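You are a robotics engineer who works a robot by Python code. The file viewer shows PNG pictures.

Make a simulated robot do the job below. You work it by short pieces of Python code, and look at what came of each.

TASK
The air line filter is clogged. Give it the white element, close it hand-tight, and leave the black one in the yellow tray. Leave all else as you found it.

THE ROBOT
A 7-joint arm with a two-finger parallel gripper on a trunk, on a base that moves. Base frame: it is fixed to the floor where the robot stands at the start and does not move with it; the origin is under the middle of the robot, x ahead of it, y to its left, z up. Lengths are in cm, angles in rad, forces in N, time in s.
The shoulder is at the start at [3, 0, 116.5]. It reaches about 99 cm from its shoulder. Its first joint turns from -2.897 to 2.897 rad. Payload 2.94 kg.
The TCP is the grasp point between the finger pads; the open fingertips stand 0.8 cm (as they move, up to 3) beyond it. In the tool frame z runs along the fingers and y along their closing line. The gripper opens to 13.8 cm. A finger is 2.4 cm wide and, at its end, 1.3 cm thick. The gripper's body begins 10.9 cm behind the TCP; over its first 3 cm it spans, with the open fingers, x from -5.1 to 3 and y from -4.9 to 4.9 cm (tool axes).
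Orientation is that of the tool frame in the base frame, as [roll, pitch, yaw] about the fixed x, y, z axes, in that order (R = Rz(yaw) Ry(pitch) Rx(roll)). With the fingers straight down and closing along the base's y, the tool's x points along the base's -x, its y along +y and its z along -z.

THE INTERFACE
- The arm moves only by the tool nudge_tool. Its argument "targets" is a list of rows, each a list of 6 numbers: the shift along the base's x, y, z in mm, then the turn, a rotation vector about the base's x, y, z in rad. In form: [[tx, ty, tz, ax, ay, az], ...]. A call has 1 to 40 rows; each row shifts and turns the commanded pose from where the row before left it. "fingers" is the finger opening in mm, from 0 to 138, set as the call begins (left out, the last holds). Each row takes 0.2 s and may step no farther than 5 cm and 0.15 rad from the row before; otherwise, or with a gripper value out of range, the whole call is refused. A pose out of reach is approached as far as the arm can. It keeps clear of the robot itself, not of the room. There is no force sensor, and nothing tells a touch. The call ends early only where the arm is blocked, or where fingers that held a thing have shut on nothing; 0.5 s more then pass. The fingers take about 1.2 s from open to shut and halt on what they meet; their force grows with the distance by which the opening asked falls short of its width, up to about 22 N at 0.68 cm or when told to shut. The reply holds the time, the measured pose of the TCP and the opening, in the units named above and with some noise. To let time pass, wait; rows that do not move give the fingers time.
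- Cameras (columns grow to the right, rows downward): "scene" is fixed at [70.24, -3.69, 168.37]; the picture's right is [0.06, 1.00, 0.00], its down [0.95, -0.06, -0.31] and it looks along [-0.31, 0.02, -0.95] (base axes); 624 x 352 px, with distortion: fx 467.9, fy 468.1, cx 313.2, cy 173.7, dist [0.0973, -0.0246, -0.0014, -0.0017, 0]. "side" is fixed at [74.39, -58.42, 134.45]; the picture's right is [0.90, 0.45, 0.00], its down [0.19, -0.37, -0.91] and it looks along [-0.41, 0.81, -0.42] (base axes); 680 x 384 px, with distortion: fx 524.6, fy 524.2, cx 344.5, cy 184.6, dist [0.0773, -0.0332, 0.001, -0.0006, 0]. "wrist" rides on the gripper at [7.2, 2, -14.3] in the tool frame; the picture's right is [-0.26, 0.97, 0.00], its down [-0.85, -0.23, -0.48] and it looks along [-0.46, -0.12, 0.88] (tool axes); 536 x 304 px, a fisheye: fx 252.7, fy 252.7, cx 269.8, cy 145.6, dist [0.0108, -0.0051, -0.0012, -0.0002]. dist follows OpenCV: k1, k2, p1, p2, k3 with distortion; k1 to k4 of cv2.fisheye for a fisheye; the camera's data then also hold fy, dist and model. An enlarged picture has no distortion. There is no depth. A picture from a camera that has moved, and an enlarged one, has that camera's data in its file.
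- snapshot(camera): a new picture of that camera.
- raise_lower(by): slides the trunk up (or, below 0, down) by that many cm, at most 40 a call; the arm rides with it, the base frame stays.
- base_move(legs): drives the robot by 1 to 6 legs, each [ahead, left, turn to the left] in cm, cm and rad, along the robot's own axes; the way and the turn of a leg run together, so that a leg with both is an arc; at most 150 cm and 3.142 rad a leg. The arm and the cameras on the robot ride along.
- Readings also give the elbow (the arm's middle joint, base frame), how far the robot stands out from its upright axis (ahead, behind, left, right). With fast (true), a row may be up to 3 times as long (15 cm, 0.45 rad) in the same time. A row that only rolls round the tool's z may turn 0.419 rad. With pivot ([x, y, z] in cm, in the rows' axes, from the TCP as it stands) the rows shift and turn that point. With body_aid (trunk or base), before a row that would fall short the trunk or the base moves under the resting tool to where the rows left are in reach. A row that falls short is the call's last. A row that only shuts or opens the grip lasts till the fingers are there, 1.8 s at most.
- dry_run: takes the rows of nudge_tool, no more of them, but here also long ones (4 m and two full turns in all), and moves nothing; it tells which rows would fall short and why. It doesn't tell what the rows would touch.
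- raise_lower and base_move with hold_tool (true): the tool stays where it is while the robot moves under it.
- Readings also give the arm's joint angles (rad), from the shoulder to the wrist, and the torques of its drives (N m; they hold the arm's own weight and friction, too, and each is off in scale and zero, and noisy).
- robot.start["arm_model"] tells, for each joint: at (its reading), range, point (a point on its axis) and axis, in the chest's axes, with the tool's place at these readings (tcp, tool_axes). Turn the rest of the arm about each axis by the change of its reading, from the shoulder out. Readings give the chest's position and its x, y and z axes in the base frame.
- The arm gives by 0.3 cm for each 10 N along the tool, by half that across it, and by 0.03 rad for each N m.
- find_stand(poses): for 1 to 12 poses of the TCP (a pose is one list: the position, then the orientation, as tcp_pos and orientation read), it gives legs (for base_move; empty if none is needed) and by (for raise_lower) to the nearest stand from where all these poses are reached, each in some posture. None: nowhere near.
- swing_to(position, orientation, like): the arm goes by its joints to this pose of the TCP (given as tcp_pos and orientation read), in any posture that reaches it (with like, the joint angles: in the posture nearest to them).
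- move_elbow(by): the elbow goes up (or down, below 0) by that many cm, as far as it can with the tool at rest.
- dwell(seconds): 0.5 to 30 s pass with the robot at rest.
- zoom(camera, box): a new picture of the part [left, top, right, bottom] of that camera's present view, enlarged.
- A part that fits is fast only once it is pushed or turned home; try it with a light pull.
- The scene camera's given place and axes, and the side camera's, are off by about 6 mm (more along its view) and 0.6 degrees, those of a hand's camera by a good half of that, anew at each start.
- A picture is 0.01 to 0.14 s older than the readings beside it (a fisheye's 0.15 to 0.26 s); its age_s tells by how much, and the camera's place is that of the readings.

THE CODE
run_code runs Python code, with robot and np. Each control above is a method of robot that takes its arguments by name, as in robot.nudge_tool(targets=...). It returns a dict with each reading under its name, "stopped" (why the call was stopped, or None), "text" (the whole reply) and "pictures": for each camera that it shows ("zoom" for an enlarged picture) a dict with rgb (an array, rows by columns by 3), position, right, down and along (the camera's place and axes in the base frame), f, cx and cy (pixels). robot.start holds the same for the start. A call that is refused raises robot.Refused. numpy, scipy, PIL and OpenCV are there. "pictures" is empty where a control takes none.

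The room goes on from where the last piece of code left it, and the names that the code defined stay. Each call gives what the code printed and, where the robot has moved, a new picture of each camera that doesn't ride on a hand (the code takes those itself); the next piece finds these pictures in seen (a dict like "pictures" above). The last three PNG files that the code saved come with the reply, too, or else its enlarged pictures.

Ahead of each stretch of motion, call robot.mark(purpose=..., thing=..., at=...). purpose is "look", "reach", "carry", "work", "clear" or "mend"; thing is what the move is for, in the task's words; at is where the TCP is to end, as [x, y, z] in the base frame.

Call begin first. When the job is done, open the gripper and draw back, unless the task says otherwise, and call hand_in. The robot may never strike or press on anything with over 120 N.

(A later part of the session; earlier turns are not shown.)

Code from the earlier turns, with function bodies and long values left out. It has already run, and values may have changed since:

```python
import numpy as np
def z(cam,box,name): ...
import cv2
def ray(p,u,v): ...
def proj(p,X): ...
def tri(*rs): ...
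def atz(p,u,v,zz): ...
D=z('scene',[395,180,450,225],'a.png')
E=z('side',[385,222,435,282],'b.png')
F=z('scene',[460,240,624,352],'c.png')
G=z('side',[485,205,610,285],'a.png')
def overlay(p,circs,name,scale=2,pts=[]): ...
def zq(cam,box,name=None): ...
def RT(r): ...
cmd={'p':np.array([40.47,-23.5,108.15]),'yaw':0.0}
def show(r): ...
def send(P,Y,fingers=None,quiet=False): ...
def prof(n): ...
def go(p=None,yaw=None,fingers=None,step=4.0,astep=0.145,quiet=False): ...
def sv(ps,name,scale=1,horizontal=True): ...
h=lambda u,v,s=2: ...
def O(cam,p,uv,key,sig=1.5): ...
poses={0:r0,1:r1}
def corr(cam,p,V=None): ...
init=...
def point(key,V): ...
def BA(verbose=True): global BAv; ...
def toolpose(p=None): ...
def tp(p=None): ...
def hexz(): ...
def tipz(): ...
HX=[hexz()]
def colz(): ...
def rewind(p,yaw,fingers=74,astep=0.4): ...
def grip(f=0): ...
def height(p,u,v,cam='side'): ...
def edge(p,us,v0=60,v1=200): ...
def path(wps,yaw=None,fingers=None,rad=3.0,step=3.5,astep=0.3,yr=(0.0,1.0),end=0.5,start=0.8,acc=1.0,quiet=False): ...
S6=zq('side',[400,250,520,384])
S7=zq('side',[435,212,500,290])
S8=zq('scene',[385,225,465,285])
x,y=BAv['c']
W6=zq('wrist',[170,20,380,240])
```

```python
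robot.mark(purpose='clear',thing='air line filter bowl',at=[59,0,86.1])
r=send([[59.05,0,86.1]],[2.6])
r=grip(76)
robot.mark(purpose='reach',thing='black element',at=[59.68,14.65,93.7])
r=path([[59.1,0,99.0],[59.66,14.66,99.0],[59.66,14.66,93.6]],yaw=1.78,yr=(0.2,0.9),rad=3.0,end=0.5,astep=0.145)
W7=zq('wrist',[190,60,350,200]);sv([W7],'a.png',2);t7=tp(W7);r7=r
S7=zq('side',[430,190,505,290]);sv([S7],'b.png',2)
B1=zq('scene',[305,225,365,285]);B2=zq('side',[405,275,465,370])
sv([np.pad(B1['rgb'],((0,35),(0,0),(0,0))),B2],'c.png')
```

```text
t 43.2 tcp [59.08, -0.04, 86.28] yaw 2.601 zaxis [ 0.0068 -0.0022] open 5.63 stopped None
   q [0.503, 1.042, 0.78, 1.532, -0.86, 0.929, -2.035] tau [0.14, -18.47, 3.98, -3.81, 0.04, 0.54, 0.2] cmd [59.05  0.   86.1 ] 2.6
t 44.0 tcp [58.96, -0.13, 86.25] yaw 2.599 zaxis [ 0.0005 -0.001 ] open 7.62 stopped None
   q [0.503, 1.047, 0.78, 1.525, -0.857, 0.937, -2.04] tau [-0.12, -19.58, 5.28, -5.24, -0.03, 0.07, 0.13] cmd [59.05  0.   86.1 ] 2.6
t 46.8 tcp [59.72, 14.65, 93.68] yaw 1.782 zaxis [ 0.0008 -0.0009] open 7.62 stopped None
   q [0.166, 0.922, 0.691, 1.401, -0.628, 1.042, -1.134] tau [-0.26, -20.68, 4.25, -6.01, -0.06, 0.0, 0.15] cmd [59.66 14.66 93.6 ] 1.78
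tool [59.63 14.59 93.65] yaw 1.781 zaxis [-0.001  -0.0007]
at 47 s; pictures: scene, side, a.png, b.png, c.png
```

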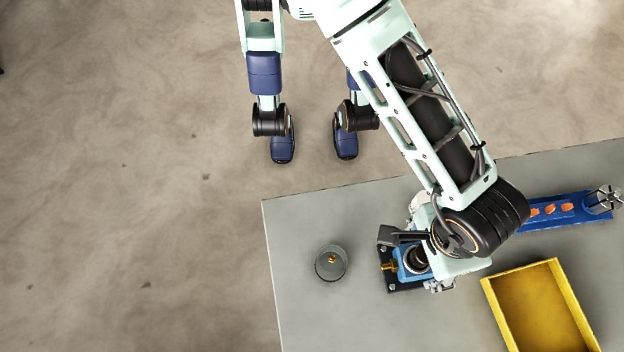

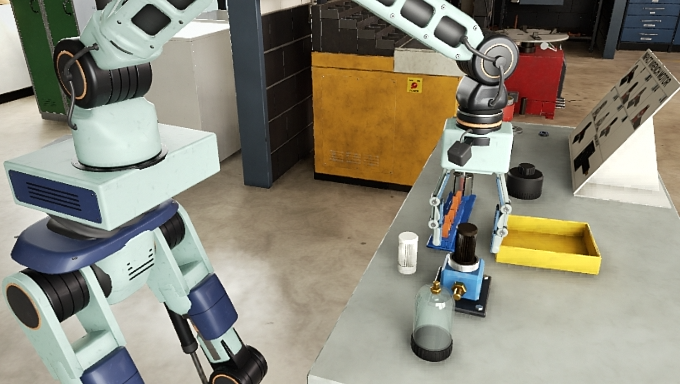

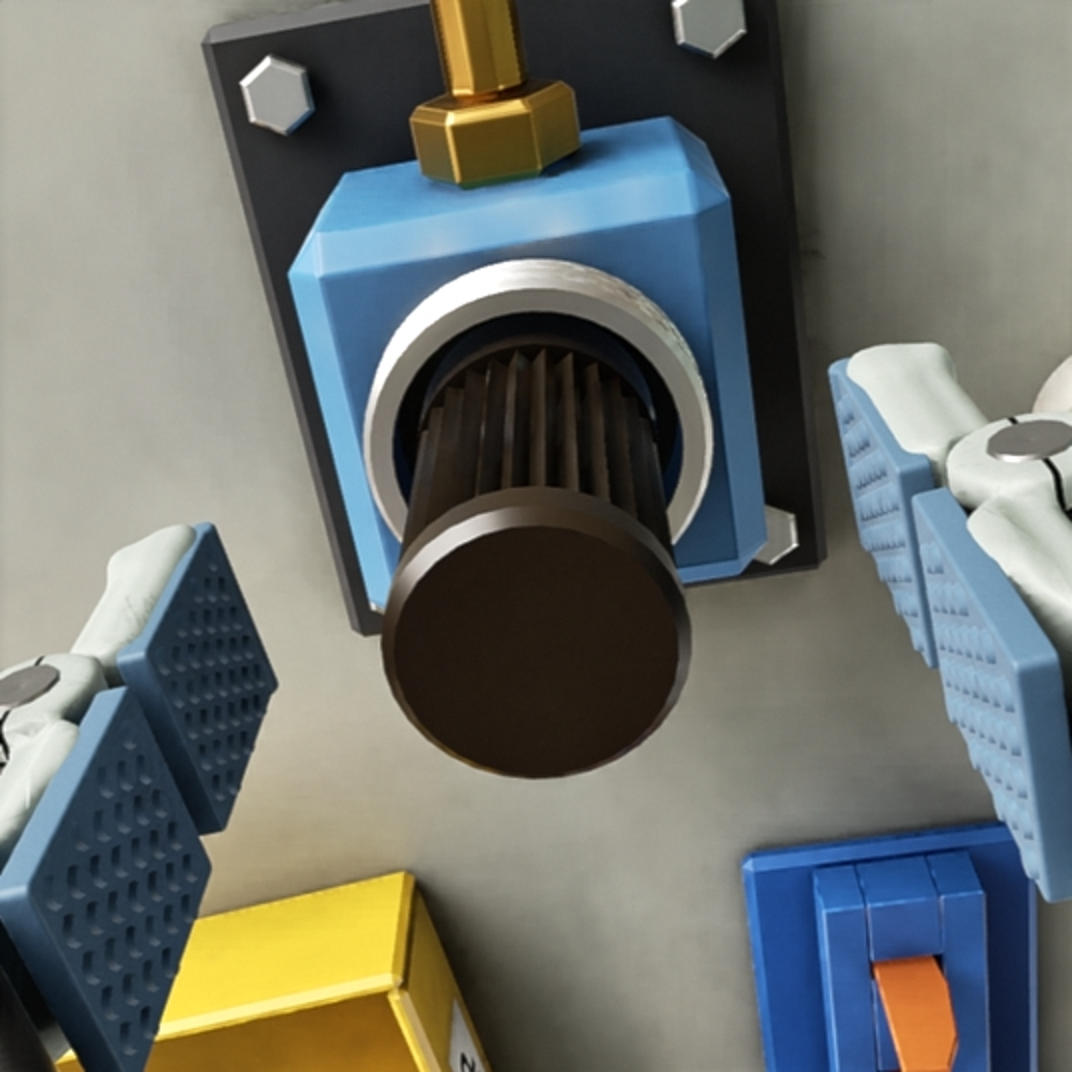

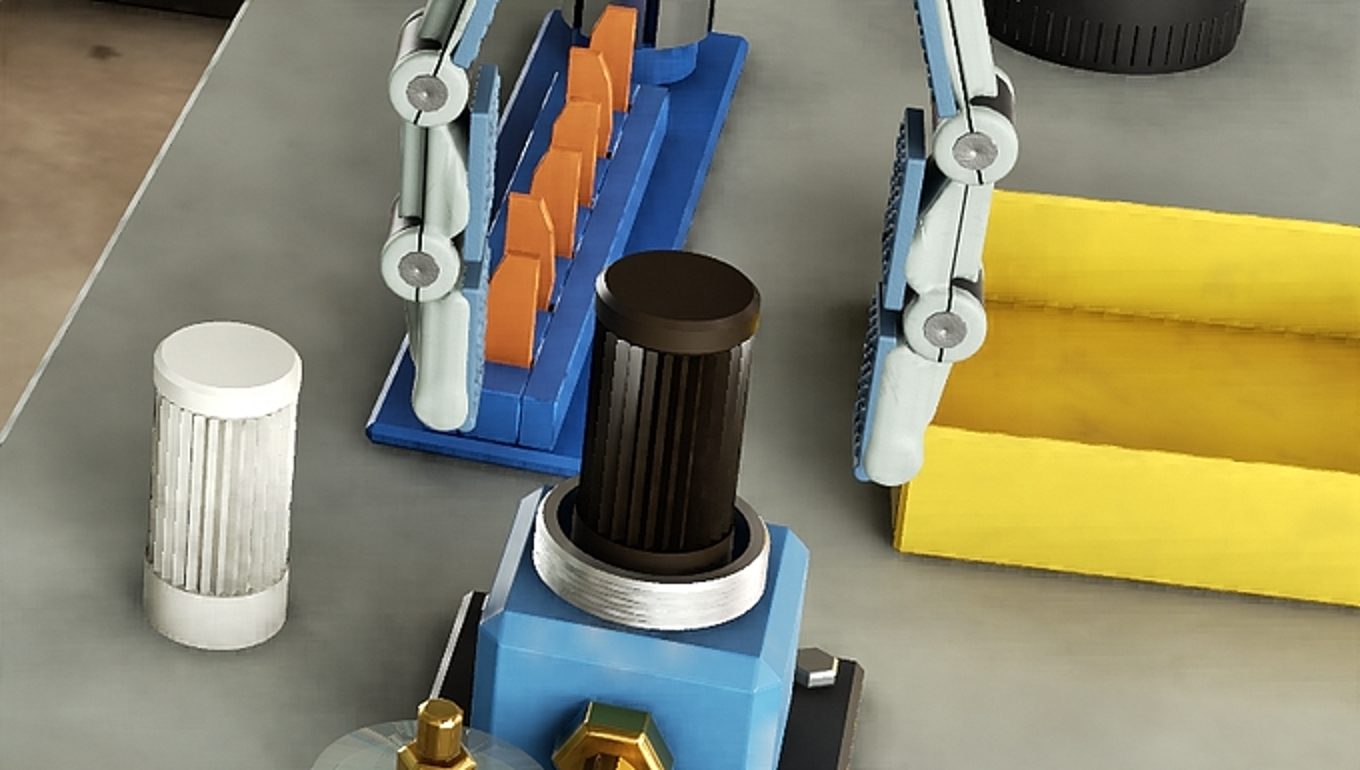

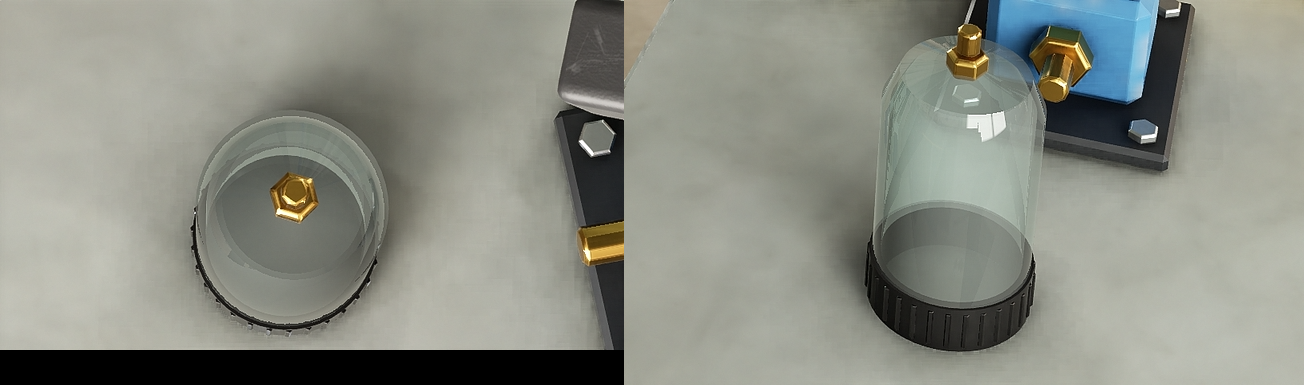

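```python
poses[3]=t7
init[(3,'m')]=np.array([5.3,-4.6]);init[(3,'d')]=np.array([5.2,-.6]);init['bowl']=np.array([59.3,-.1,92.6])
for uv,j,sy in [((426,92),'m',1),((418,269),'d',1),((975,151),'m',-1),((944,329),'d',-1)]: O('side',S7,h(*uv),('pin',3,j,1,sy))
O('wrist',W7,h(1030,440),('pin',3,'d',1,1))
for uv,k in [((277,94),'b2'),((709,20),'b1'),((537,648),'btop')]: O('wrist',W7,h(*uv),k)
O('side',S7,h(680,284),'btop')
O('scene',B1,(295,188),'bowl',2);O('side',B2,(970-624,32),'bowl',2)
BA()
```

```text
scene [ 0.163 -0.376 -0.239  0.001 -0.005 -0.003] +- [0.267 0.263 0.389 0.003 0.003 0.002]
side [-0.207  0.283 -0.497  0.003  0.004  0.007] +- [0.196 0.369 0.235 0.002 0.003 0.002]
wrist [ 0.004 -0.212 -0.604  0.001 -0.002 -0.002] +- [0.022 0.19  0.351 0.002 0.001 0.001]
c [59.638 14.642] +- [0.018 0.017]
bolt [ 3.413  4.439  0.111 82.63 ] +- [0.018 0.022 0.004 0.405]
drain [98.306] +- [0.399]
btop [93.855] +- [0.402]
white [49.274 17.259 88.288] +- [0.051 0.055 0.412]
wm [1.257] +- [0.037]
wd [1.252] +- [0.033]
(0, 'm') [ 8.378 -6.557] +- [0.038 0.397]
(0, 'd') [ 8.283 -2.54 ] +- [0.034 0.397]
(1, 'm') [ 5.985 -4.777] +- [0.084 0.4  ]
(1, 'd') [ 5.879 -0.802] +- [0.034 0.399]
wt [1.173] +- [0.033]
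(0, 't') [6.873 1.013] +- [0.043 0.402]
(2, 'm') [ 5.252 -4.655] +- [0.039 0.4  ]
(2, 'd') [ 5.171 -0.621] +- [0.043 0.406]
(3, 'm') [ 5.293 -4.637] +- [0.043 0.402]
(3, 'd') [ 5.178 -0.632] +- [0.028 0.401]
bowl [59.225 -0.118 92.568] +- [0.06  0.068 0.41 ]
rms 0.6832014725456392
wrist drain [ 0.1 -2.3]
wrist b3 [-0.1  1.5]
wrist b2 [0.4 2.1]
wrist white [-0.5  3.2]
wrist btop [-0.2  3.4]
at 47 s; pictures: none, as the robot has not moved
```

```python
def elz(): return zq('wrist',[225,85,315,175])
def sez(): return zq('side',[440,205,495,280])
robot.mark(purpose='work',thing='black element',at=[59.66,14.65,94.2])
r=grip(0)
if r['opening']>3.6: r=grip(0)
EL=[elz()];SE=[sez()];tp(EL[-1])
r=go([59.66,14.66,94.2],step=0.2)
EL.append(elz());SE.append(sez());tp(EL[-1])
sv(EL[-2:],'a.png');sv(SE[-2:],'b.png')
```

```text
t 47.8 tcp [59.72, 14.64, 93.69] yaw 1.782 zaxis [ 0.0008 -0.0009] open 3.28 stopped None
   q [0.166, 0.922, 0.689, 1.401, -0.628, 1.042, -1.134] tau [-0.03, -20.56, 4.45, -6.57, -0.11, 0.04, 0.21] cmd [59.66 14.66 93.6 ] 1.78
tool [59.63 14.58 93.68] yaw 1.781 zaxis [-0.0007 -0.0006]
t 48.7 tcp [59.72, 14.64, 93.69] yaw 1.782 zaxis [-0.0004 -0.0011] open 3.28 stopped None
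   q [0.168, 0.918, 0.691, 1.405, -0.627, 1.042, -1.134] tau [0.18, -27.72, 6.23, -9.14, -0.07, 0.23, 0.11] cmd [59.66 14.66 94.2 ] 1.78
tool [59.64 14.58 93.67] yaw 1.781 zaxis [-0.0018 -0.0006]
at 49 s; pictures: scene, side, a.png, b.png
```

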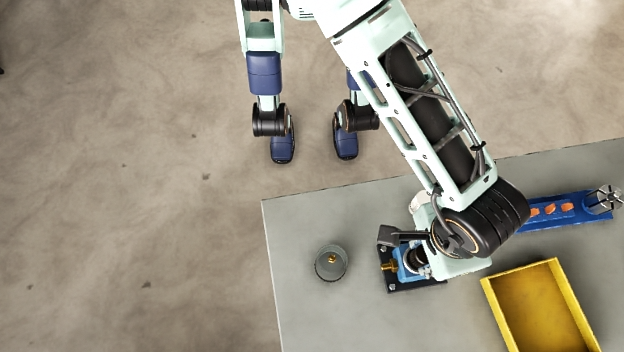

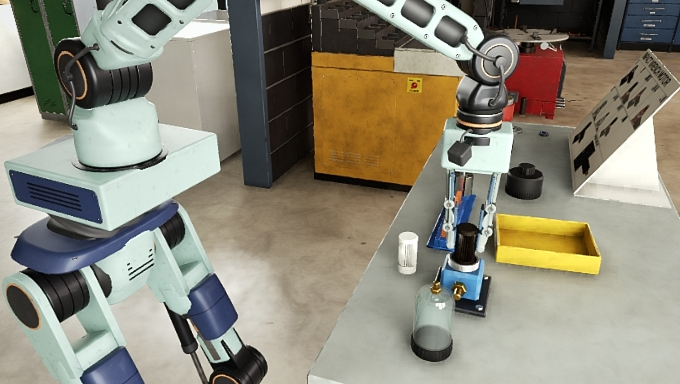

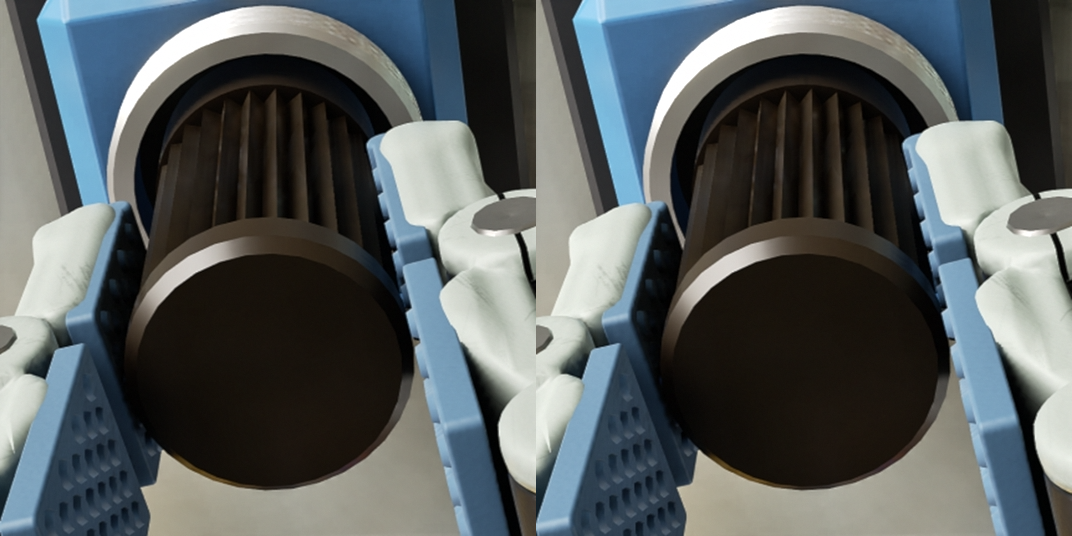

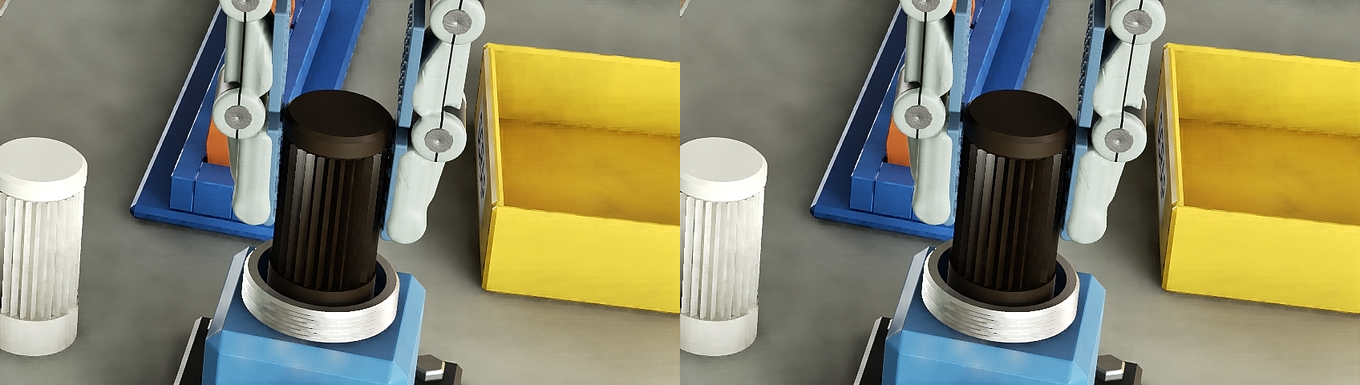

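```python
def topz(): return zq('side',[448,215,488,245])
TP=[topz()]
r=go([59.66,14.66,94.15],2.38,astep=0.2)
EL.append(elz());SE.append(sez());TP.append(topz());tp(EL[-1])
sv(EL[-2:],'a.png');sv(SE[-2:],'b.png');sv(TP[-2:],'c.png')
```

```text
t 49.9 tcp [59.69, 14.63, 93.71] yaw 2.379 zaxis [-0.0025 -0.004 ] open 3.28 stopped None
   q [0.22, 0.958, 0.794, 1.407, -0.724, 1.082, -1.676] tau [0.12, -28.67, 8.21, -9.68, -0.16, -0.05, 0.2] cmd [59.66 14.66 94.15] 2.38
tool [59.56 14.7  93.71] yaw 2.377 zaxis [-0.0021 -0.0031]
at 50 s; pictures: scene, side, a.png, b.png, c.png
```

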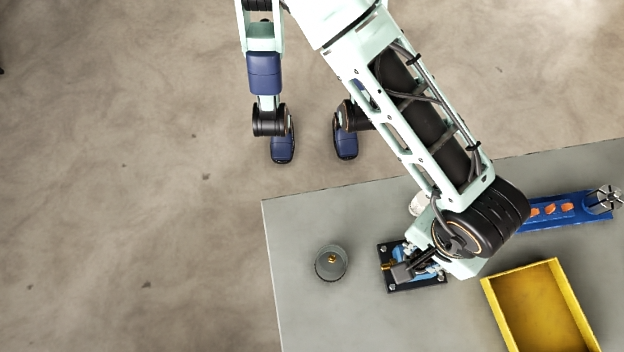

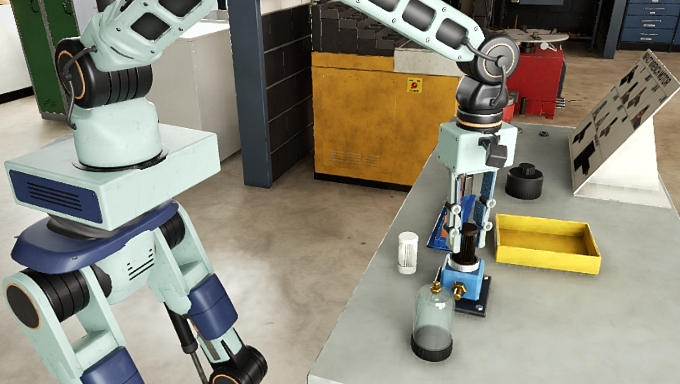

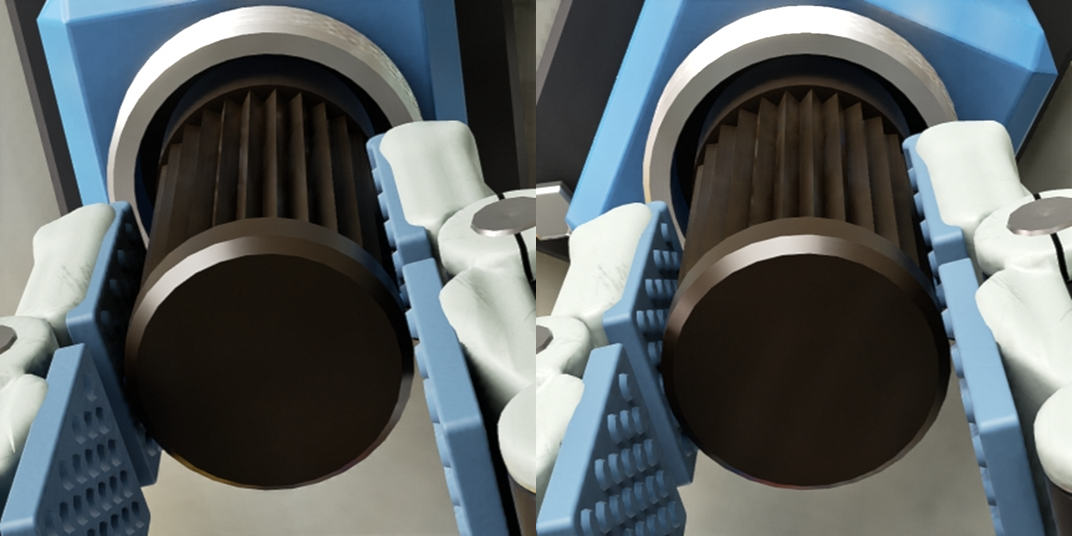

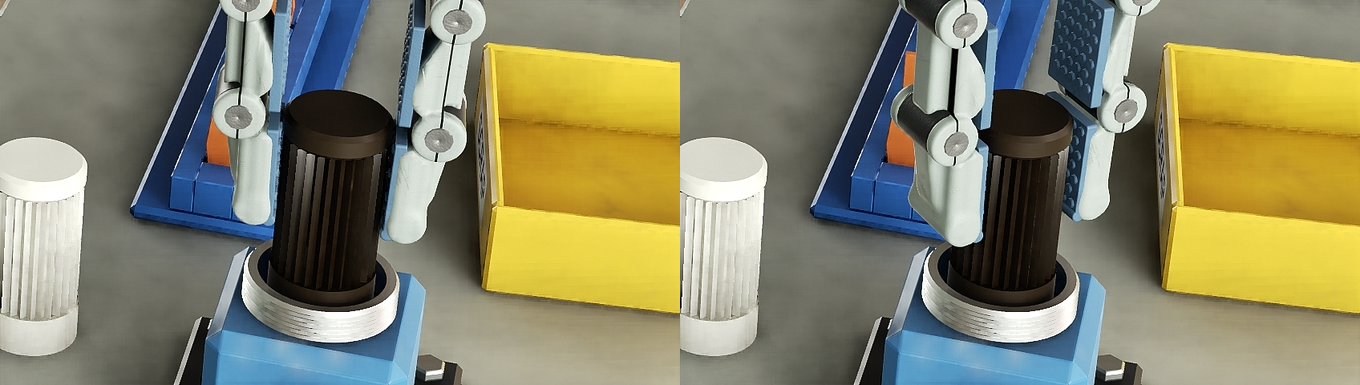

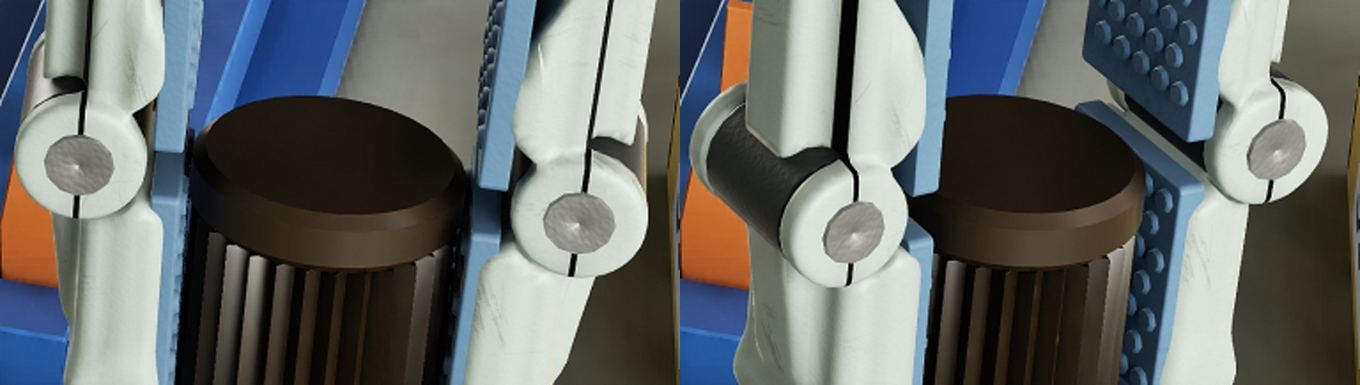

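```python
def edge2(p,us,v0,v1):
    g=p['rgb'].astype(float).mean(2);out=[]
    for u in us:
        c=g[v0:v1,u-2:u+3].mean(1);d=np.diff(cv2.GaussianBlur(c[:,None],(1,5),1)[:,0]);i=d.argmin()
        a,b,c_=d[max(i-1,0)],d[i],d[min(i+1,len(d)-1)];out.append(v0+i+.5+.5*(a-c_)/(a-2*b+c_))
    return np.array(out).round(2)
for p in TP+[topz()]: print(edge2(p,[285,300,315,330,345,360,375],60,130))
```

```text
[ 95.69  95.16  95.35  96.59  98.18 100.77 104.58]
[ 95.06  93.7   93.97  95.29  97.    99.89 103.64]
[ 95.06  93.72  93.95  95.3   97.    99.87 103.64]
at 50 s; pictures: 140_zoom.png
```

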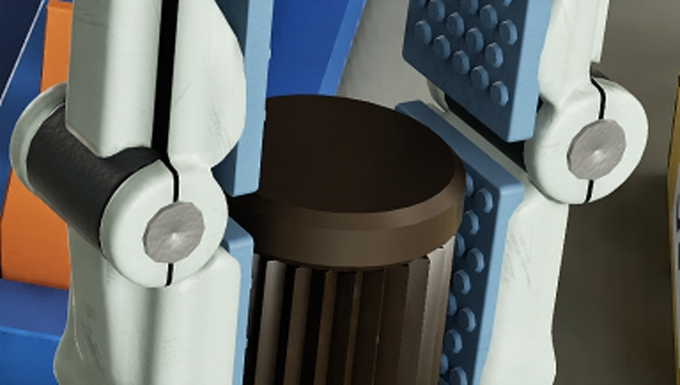

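```python
r=go([59.66,14.66,94.1],3.68,astep=0.36)
EL.append(elz());SE.append(sez());TP.append(topz());tp(EL[-1])
eturn=3.68-1.78
sv(EL[-2:],'a.png');sv(SE[-2:],'b.png')
```

```text
t 51.2 tcp [59.71, 14.63, 93.76] yaw -2.601 zaxis [-0.0048 -0.0036] open 3.28 stopped None
   q [0.326, 1.077, 1.031, 1.403, -0.949, 1.199, -2.868] tau [-1.65, -26.55, 11.06, -7.81, 0.31, -0.67, 0.1] cmd [59.66 14.66 94.1 ] 3.68
tool [59.5  14.5  93.83] yaw -2.601 zaxis [-0.0023 -0.0036]
at 51 s; pictures: scene, side, a.png, b.png
```

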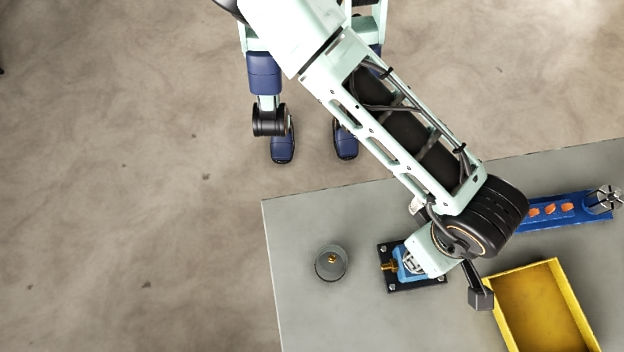

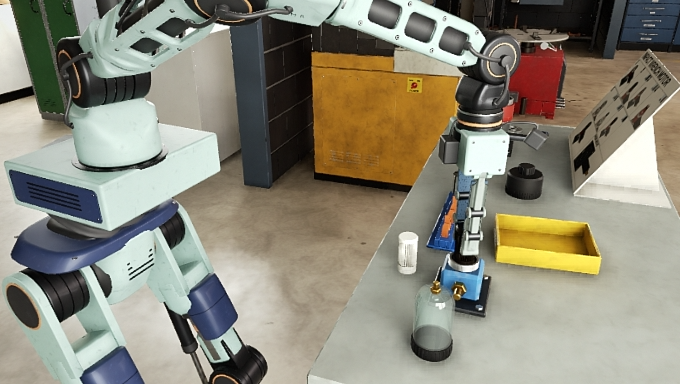

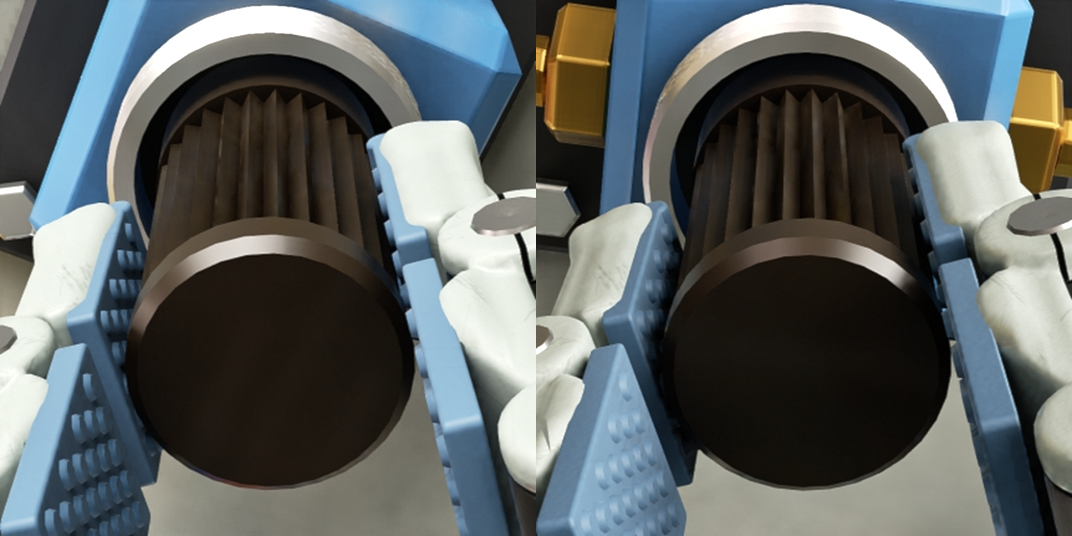

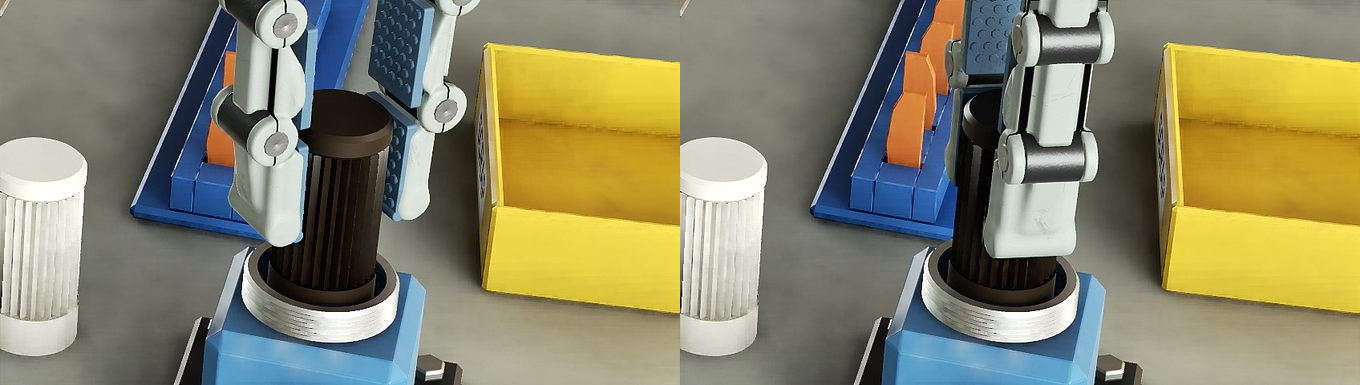

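```python
robot.mark(purpose='work',thing='black element',at=[59.66,14.65,94.0])
r=rewind([59.65,14.66,93.55],-2.75,fingers=50)
r=grip()
EL.append(elz());TP.append(topz());tp(EL[-1])
for yy,zz in ((-1.2,93.95),(1.5,94.03),(3.68,94.08)):
    y0=cmd['yaw'];r=go([59.65,14.66,zz],yy,astep=0.38);eturn+=yy-y0
    EL.append(elz());SE.append(sez());TP.append(topz());tp(EL[-1]);print(eturn,edge2(TP[-1],[300,315,330],20,130))
    if r['joint torques'][1]>-22 or r['stopped']: break
sv(EL[-2:],'a.png');sv(SE[-2:],'b.png')
```

```text
t 55.8 tcp [59.61, 14.7, 93.86] yaw -2.752 zaxis [0.001  0.0054] open 4.97 stopped None
   q [-0.452, 0.824, -0.314, 1.41, 0.288, 0.951, 2.815] tau [-0.13, -20.36, -2.43, -6.65, -0.17, -0.07, 0.13] cmd [59.65 14.66 93.55] -2.75
t 56.6 tcp [59.59, 14.55, 93.82] yaw -2.750 zaxis [0.0018 0.0035] open 3.27 stopped None
   q [-0.45, 0.826, -0.316, 1.407, 0.286, 0.951, 2.813] tau [-0.87, -21.34, -1.83, -6.09, 0.03, 0.28, 0.25] cmd [59.65 14.66 93.55] -2.75
tool [59.63 14.49 93.58] yaw -2.750 zaxis [0.0051 0.0033]
t 58.0 tcp [59.59, 14.56, 93.86] yaw -1.199 zaxis [-0.0015 -0.0006] open 3.27 stopped None
   q [-0.227, 0.801, 0.04, 1.407, -0.04, 0.934, 1.477] tau [-0.05, -25.76, 0.53, -8.92, 0.05, 0.89, 0.19] cmd [59.65 14.66 93.95] -1.2
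tool [59.65 14.54 93.81] yaw -1.199 zaxis [0.0001 0.0013]
3.4499999999999997 [89.46 89.57 90.17]
t 60.1 tcp [59.7, 14.55, 93.86] yaw 1.500 zaxis [ 0.0034 -0.0032] open 3.27 stopped None
   q [0.129, 0.892, 0.627, 1.407, -0.571, 1.023, -0.883] tau [-0.53, -25.05, 5.46, -7.69, 0.2, 0.05, 0.2] cmd [59.65 14.66 94.03] 1.5
tool [59.75 14.55 93.9 ] yaw 1.499 zaxis [ 0.0047 -0.0066]
6.15 [84.68 84.65 86.09]
t 62.1 tcp [59.54, 14.65, 93.83] yaw -2.601 zaxis [ 0.0017 -0.0009] open 3.27 stopped None
   q [0.328, 1.072, 1.03, 1.407, -0.948, 1.194, -2.866] tau [-1.83, -25.03, 9.47, -6.29, 0.36, -0.23, 0.23] cmd [59.65 14.66 94.08] 3.68
tool [59.49 14.55 93.89] yaw -2.603 zaxis [ 0.0021 -0.0023]
8.33 [94.84 28.22 24.52]
at 62 s; pictures: scene, side, a.png, b.png
```

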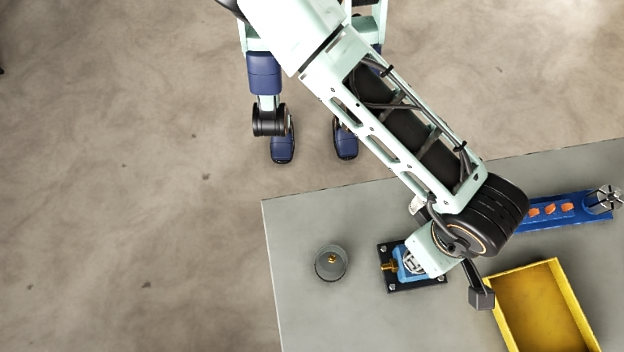

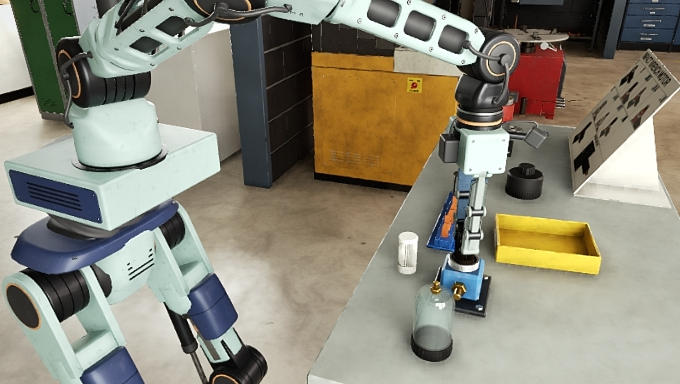

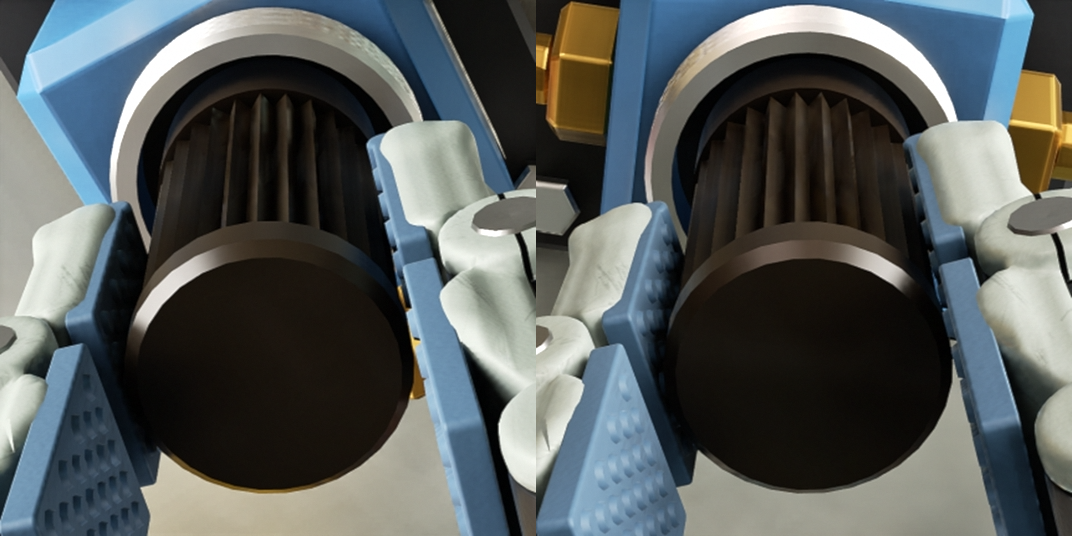

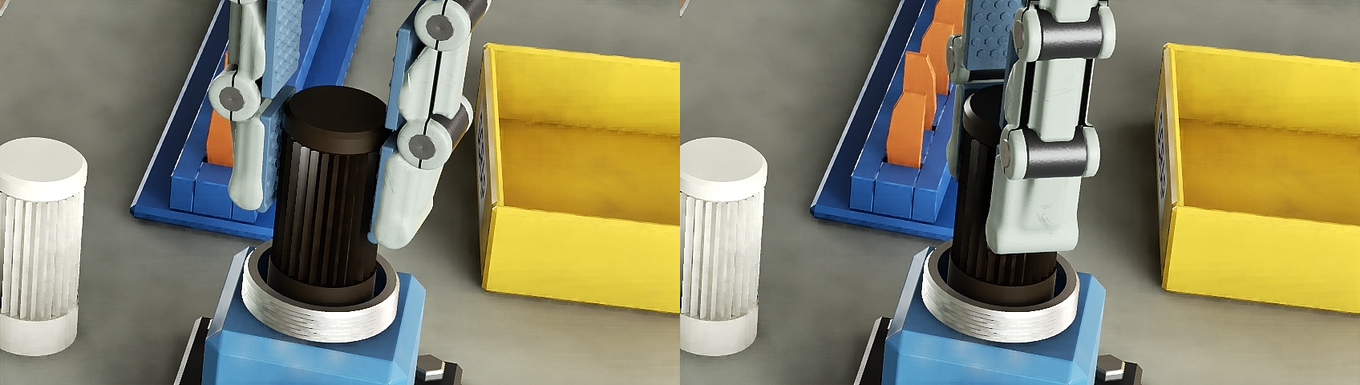

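```python
robot.mark(purpose='work',thing='black element',at=[59.66,14.65,94.2])
r=rewind([59.65,14.64,93.7],-2.75,fingers=50)
r=grip()
EL.append(elz());TP.append(topz());tp(EL[-1])
for yy,zz in ((-1.2,94.1),(1.9,94.18),(3.68,94.23)):
    y0=cmd['yaw'];r=go([59.65,14.64,zz],yy,astep=0.38);eturn+=yy-y0
    EL.append(elz());SE.append(sez());TP.append(topz());tp(EL[-1]);print(eturn,edge2(TP[-1],[300,315,330],20,130))
    if r['joint torques'][1]>-22.5 or r['stopped']: break
sv(EL[-2:],'a.png');sv(SE[-2:],'b.png')
```

```text
t 66.7 tcp [59.44, 14.66, 94.01] yaw -2.749 zaxis [0.0032 0.0052] open 4.95 stopped None
   q [-0.449, 0.817, -0.309, 1.412, 0.281, 0.953, 2.817] tau [-0.03, -20.5, -2.6, -6.77, -0.12, -0.14, 0.12] cmd [59.65 14.64 93.7 ] -2.75
t 67.5 tcp [59.47, 14.61, 93.98] yaw -2.748 zaxis [ 0.0034 -0.0003] open 3.24 stopped None
   q [-0.449, 0.819, -0.311, 1.41, 0.279, 0.951, 2.817] tau [-1.78, -21.04, -1.16, -6.62, 0.55, 0.23, 0.11] cmd [59.65 14.64 93.7 ] -2.75
tool [59.65 14.44 93.8 ] yaw -2.749 zaxis [0.004  0.0014]
t 68.9 tcp [59.69, 14.43, 94.0] yaw -1.197 zaxis [ 0.0035 -0.0072] open 3.24 stopped None
   q [-0.225, 0.798, 0.047, 1.408, -0.051, 0.934, 1.485] tau [-1.52, -25.75, 1.81, -8.0, 0.66, 0.38, 0.14] cmd [59.65 14.64 94.1 ] -1.2
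tool [59.66 14.27 94.  ] yaw -1.200 zaxis [ 0.0033 -0.0042]
9.88 [78.26 78.13 79.42]
t 71.2 tcp [59.72, 14.61, 94.1] yaw 1.907 zaxis [ 0.0015 -0.0026] open 3.24 stopped None
   q [0.176, 0.92, 0.712, 1.405, -0.644, 1.054, -1.248] tau [0.62, -26.47, 6.34, -8.89, -0.17, -0.42, 0.17] cmd [59.65 14.64 94.18] 1.9
tool [59.66 14.68 94.13] yaw 1.907 zaxis [ 0.0017 -0.0037]
12.98 [73.36 73.37 74.16]
t 72.9 tcp [59.47, 14.62, 94.13] yaw -2.596 zaxis [-0.0057 -0.0041] open 3.24 stopped None
   q [0.33, 1.077, 1.038, 1.4, -0.948, 1.208, -2.875] tau [-0.87, -25.82, 9.85, -7.49, -0.44, -0.86, 0.16] cmd [59.65 14.64 94.23] 3.68
tool [59.66 14.45 93.99] yaw -2.597 zaxis [-0.0044 -0.0008]
14.760000000000002 [ 69.54  46.94 126.95]
at 73 s; pictures: scene, side, a.png, b.png
```

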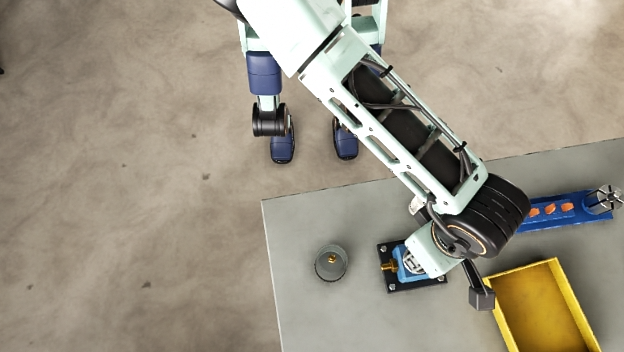

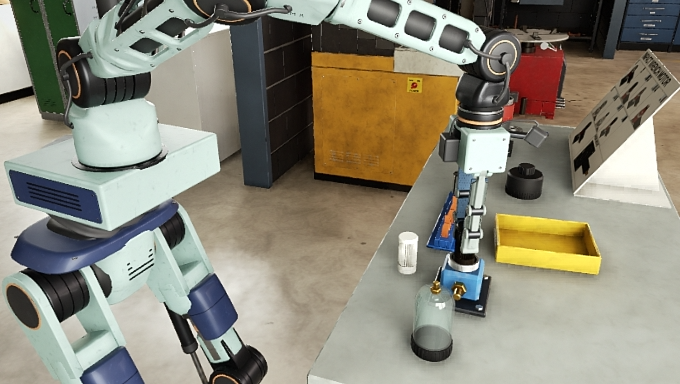

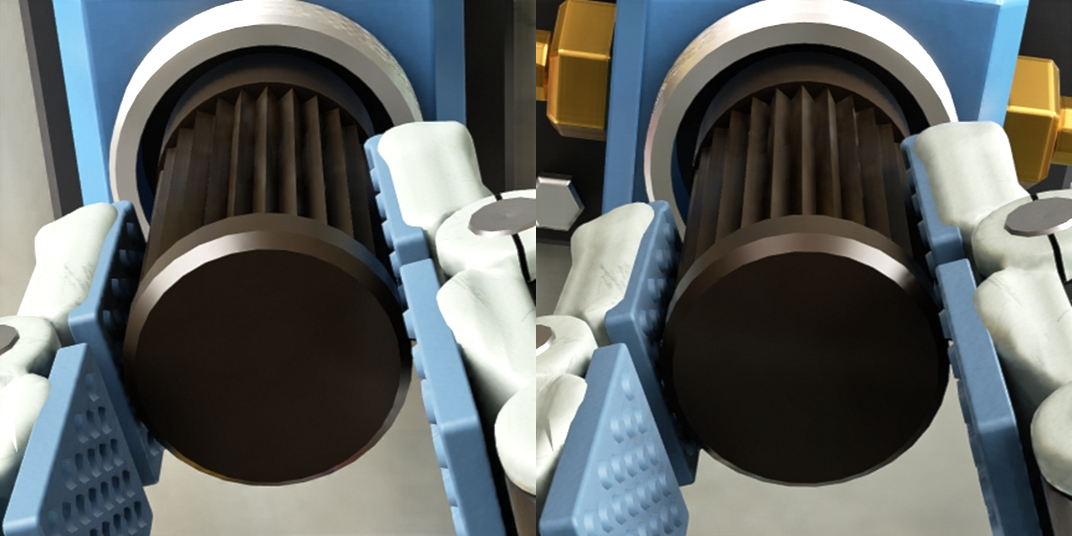

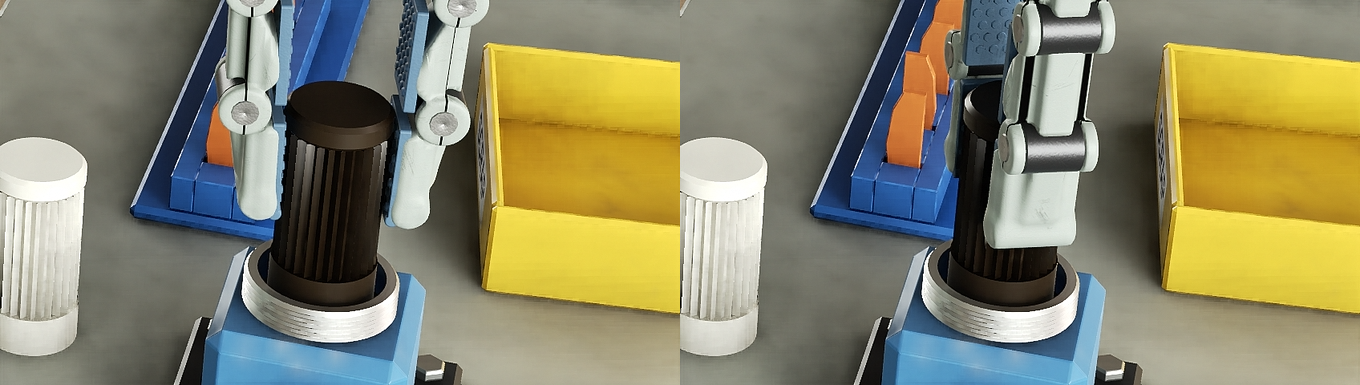

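```python
robot.mark(purpose='work',thing='black element',at=[59.66,14.6,94.4])
r=rewind([59.7,14.58,93.8],-2.75,fingers=50)
r=grip()
EL.append(elz());TP.append(topz());tp(EL[-1])
for yy,zz in ((-1.2,94.2),(1.9,94.28),(3.68,94.33)):
    y0=cmd['yaw'];r=go([59.68,14.58,zz],yy,astep=0.38);eturn+=yy-y0
    EL.append(elz());SE.append(sez());TP.append(topz());tp(EL[-1]);print(eturn,edge2(TP[-1],[300,315,330],10,130))
    if r['joint torques'][1]>-22.5 or r['stopped']: break
sv(EL[-2:],'a.png');sv(SE[-2:],'b.png')
```

```text
t 77.4 tcp [59.63, 14.72, 94.08] yaw -2.748 zaxis [-0.0032  0.0025] open 5.01 stopped None
   q [-0.44, 0.82, -0.297, 1.403, 0.269, 0.96, 2.824] tau [-0.33, -20.67, -1.9, -6.6, -0.13, 0.08, 0.18] cmd [59.7  14.58 93.8 ] -2.75
t 78.1 tcp [59.51, 14.55, 93.98] yaw -2.749 zaxis [-0.0028  0.0016] open 3.22 stopped None
   q [-0.44, 0.82, -0.298, 1.401, 0.269, 0.96, 2.826] tau [-1.16, -20.84, -1.55, -7.06, 0.51, 0.26, 0.14] cmd [59.7  14.58 93.8 ] -2.75
tool [59.52 14.52 94.05] yaw -2.750 zaxis [0.0004 0.0022]
t 79.5 tcp [59.7, 14.61, 94.1] yaw -1.196 zaxis [ 0.0007 -0.0062] open 3.22 stopped None
   q [-0.236, 0.798, 0.03, 1.403, -0.033, 0.941, 1.47] tau [-1.68, -25.37, 1.77, -7.89, 0.66, 0.45, 0.16] cmd [59.68 14.58 94.2 ] -1.2
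tool [59.8  14.5  94.06] yaw -1.195 zaxis [ 0.0005 -0.0039]
16.310000000000002 [67.32 67.41 68.63]
t 81.9 tcp [59.65, 14.53, 94.62] yaw 1.903 zaxis [-0.0012 -0.0015] open 3.22 stopped None
   q [0.183, 0.922, 0.724, 1.398, -0.648, 1.07, -1.246] tau [0.06, -19.6, 4.5, -5.84, 0.03, 0.09, 0.09] cmd [59.68 14.58 94.28] 1.9
tool [59.66 14.58 94.6 ] yaw 1.901 zaxis [-0.0004 -0.0044]
19.410000000000004 [32.93 33.12 33.45]
at 82 s; pictures: scene, side, a.png, b.png
```

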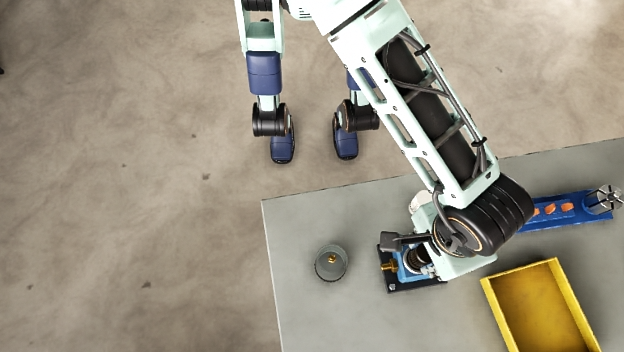

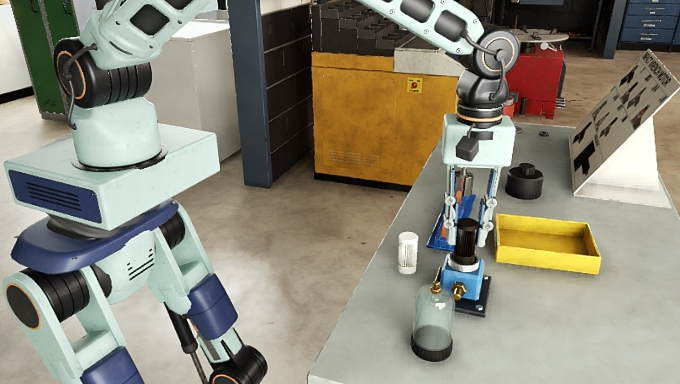

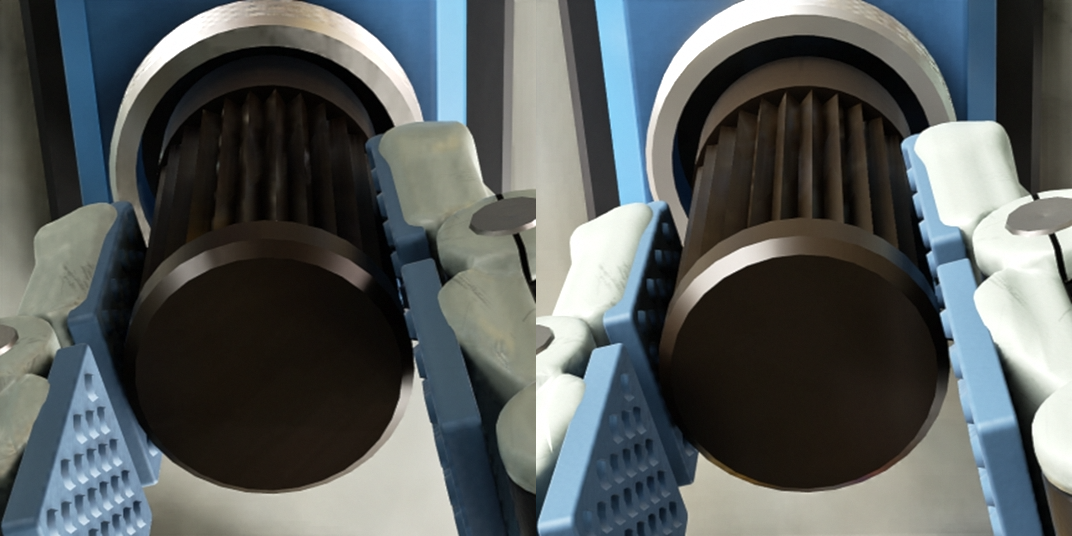

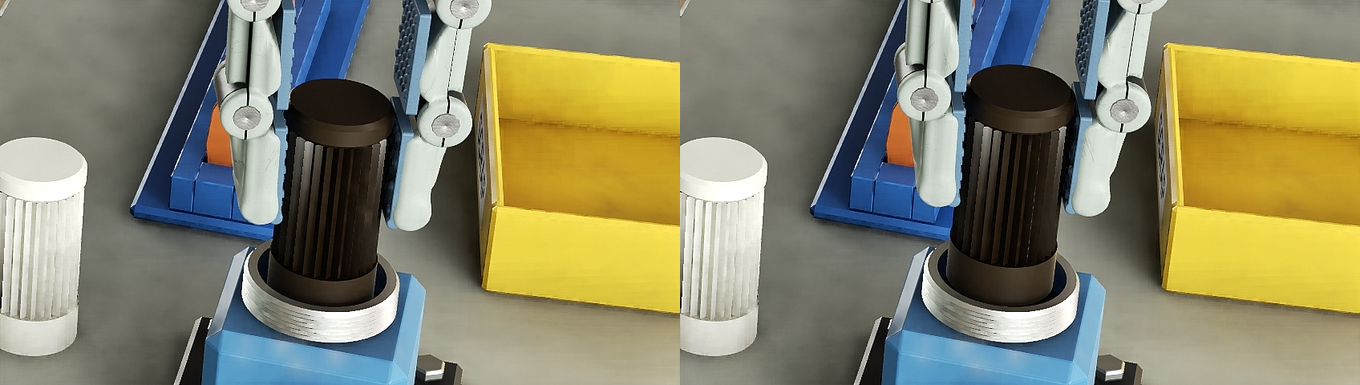

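```python
robot.mark(purpose='carry',thing='black element',at=[69.0,34.0,88.4])
r=send([[59.68,14.58,94.28+d] for d in (0.25,0.6,1.0,1.5,2.2,3.0,3.7)],[1.9]*7)
EL.append(elz());SE.append(sez());tp(EL[-1])
sv(EL[-2:],'a.png');sv(SE[-2:],'b.png')
for b in [(108,196),(101,43),(529,86),(593,251)]: print(atz(corr('side',G),*b,85.0))
for b in [(99,273),(575,330)]: print(atz(corr('side',G),*b,81.5))
for nm,a,b in [('near-right',(172,120),(110,196)),('near-left',(376,55),(101,43)),('bot',(146,128),(99,273))]:
    print(nm,tri(ray(corr('scene',F),*a),ray(corr('side',G),*b)))
```

```text
t 83.7 tcp [59.44, 14.7, 98.35] yaw 1.902 zaxis [-0.0037 -0.0002] open 3.22 stopped None
   q [0.192, 0.869, 0.749, 1.381, -0.613, 1.133, -1.264] tau [-0.41, -19.89, 4.46, -5.98, -0.17, 0.16, 0.23] cmd [59.68 14.58 97.98] 1.9
tool [59.49 14.69 98.2 ] yaw 1.902 zaxis [-0.     -0.0019]
[63.01 26.43 85.  ]
[60.25 38.78 85.  ]
[76.58 42.47 85.  ]
[79.48 30.13 85.  ]
[63.03 26.63 81.5 ]
[79.5  30.33 81.5 ]
near-right (array([63.04, 27.03, 84.67]), [0.04, 0.04])
near-left (array([60.22, 39.04, 84.87]), [0.01, 0.01])
bot (array([63.11, 26.6 , 81.52]), [0.07, 0.07])
at 84 s; pictures: scene, side, a.png, b.png
```

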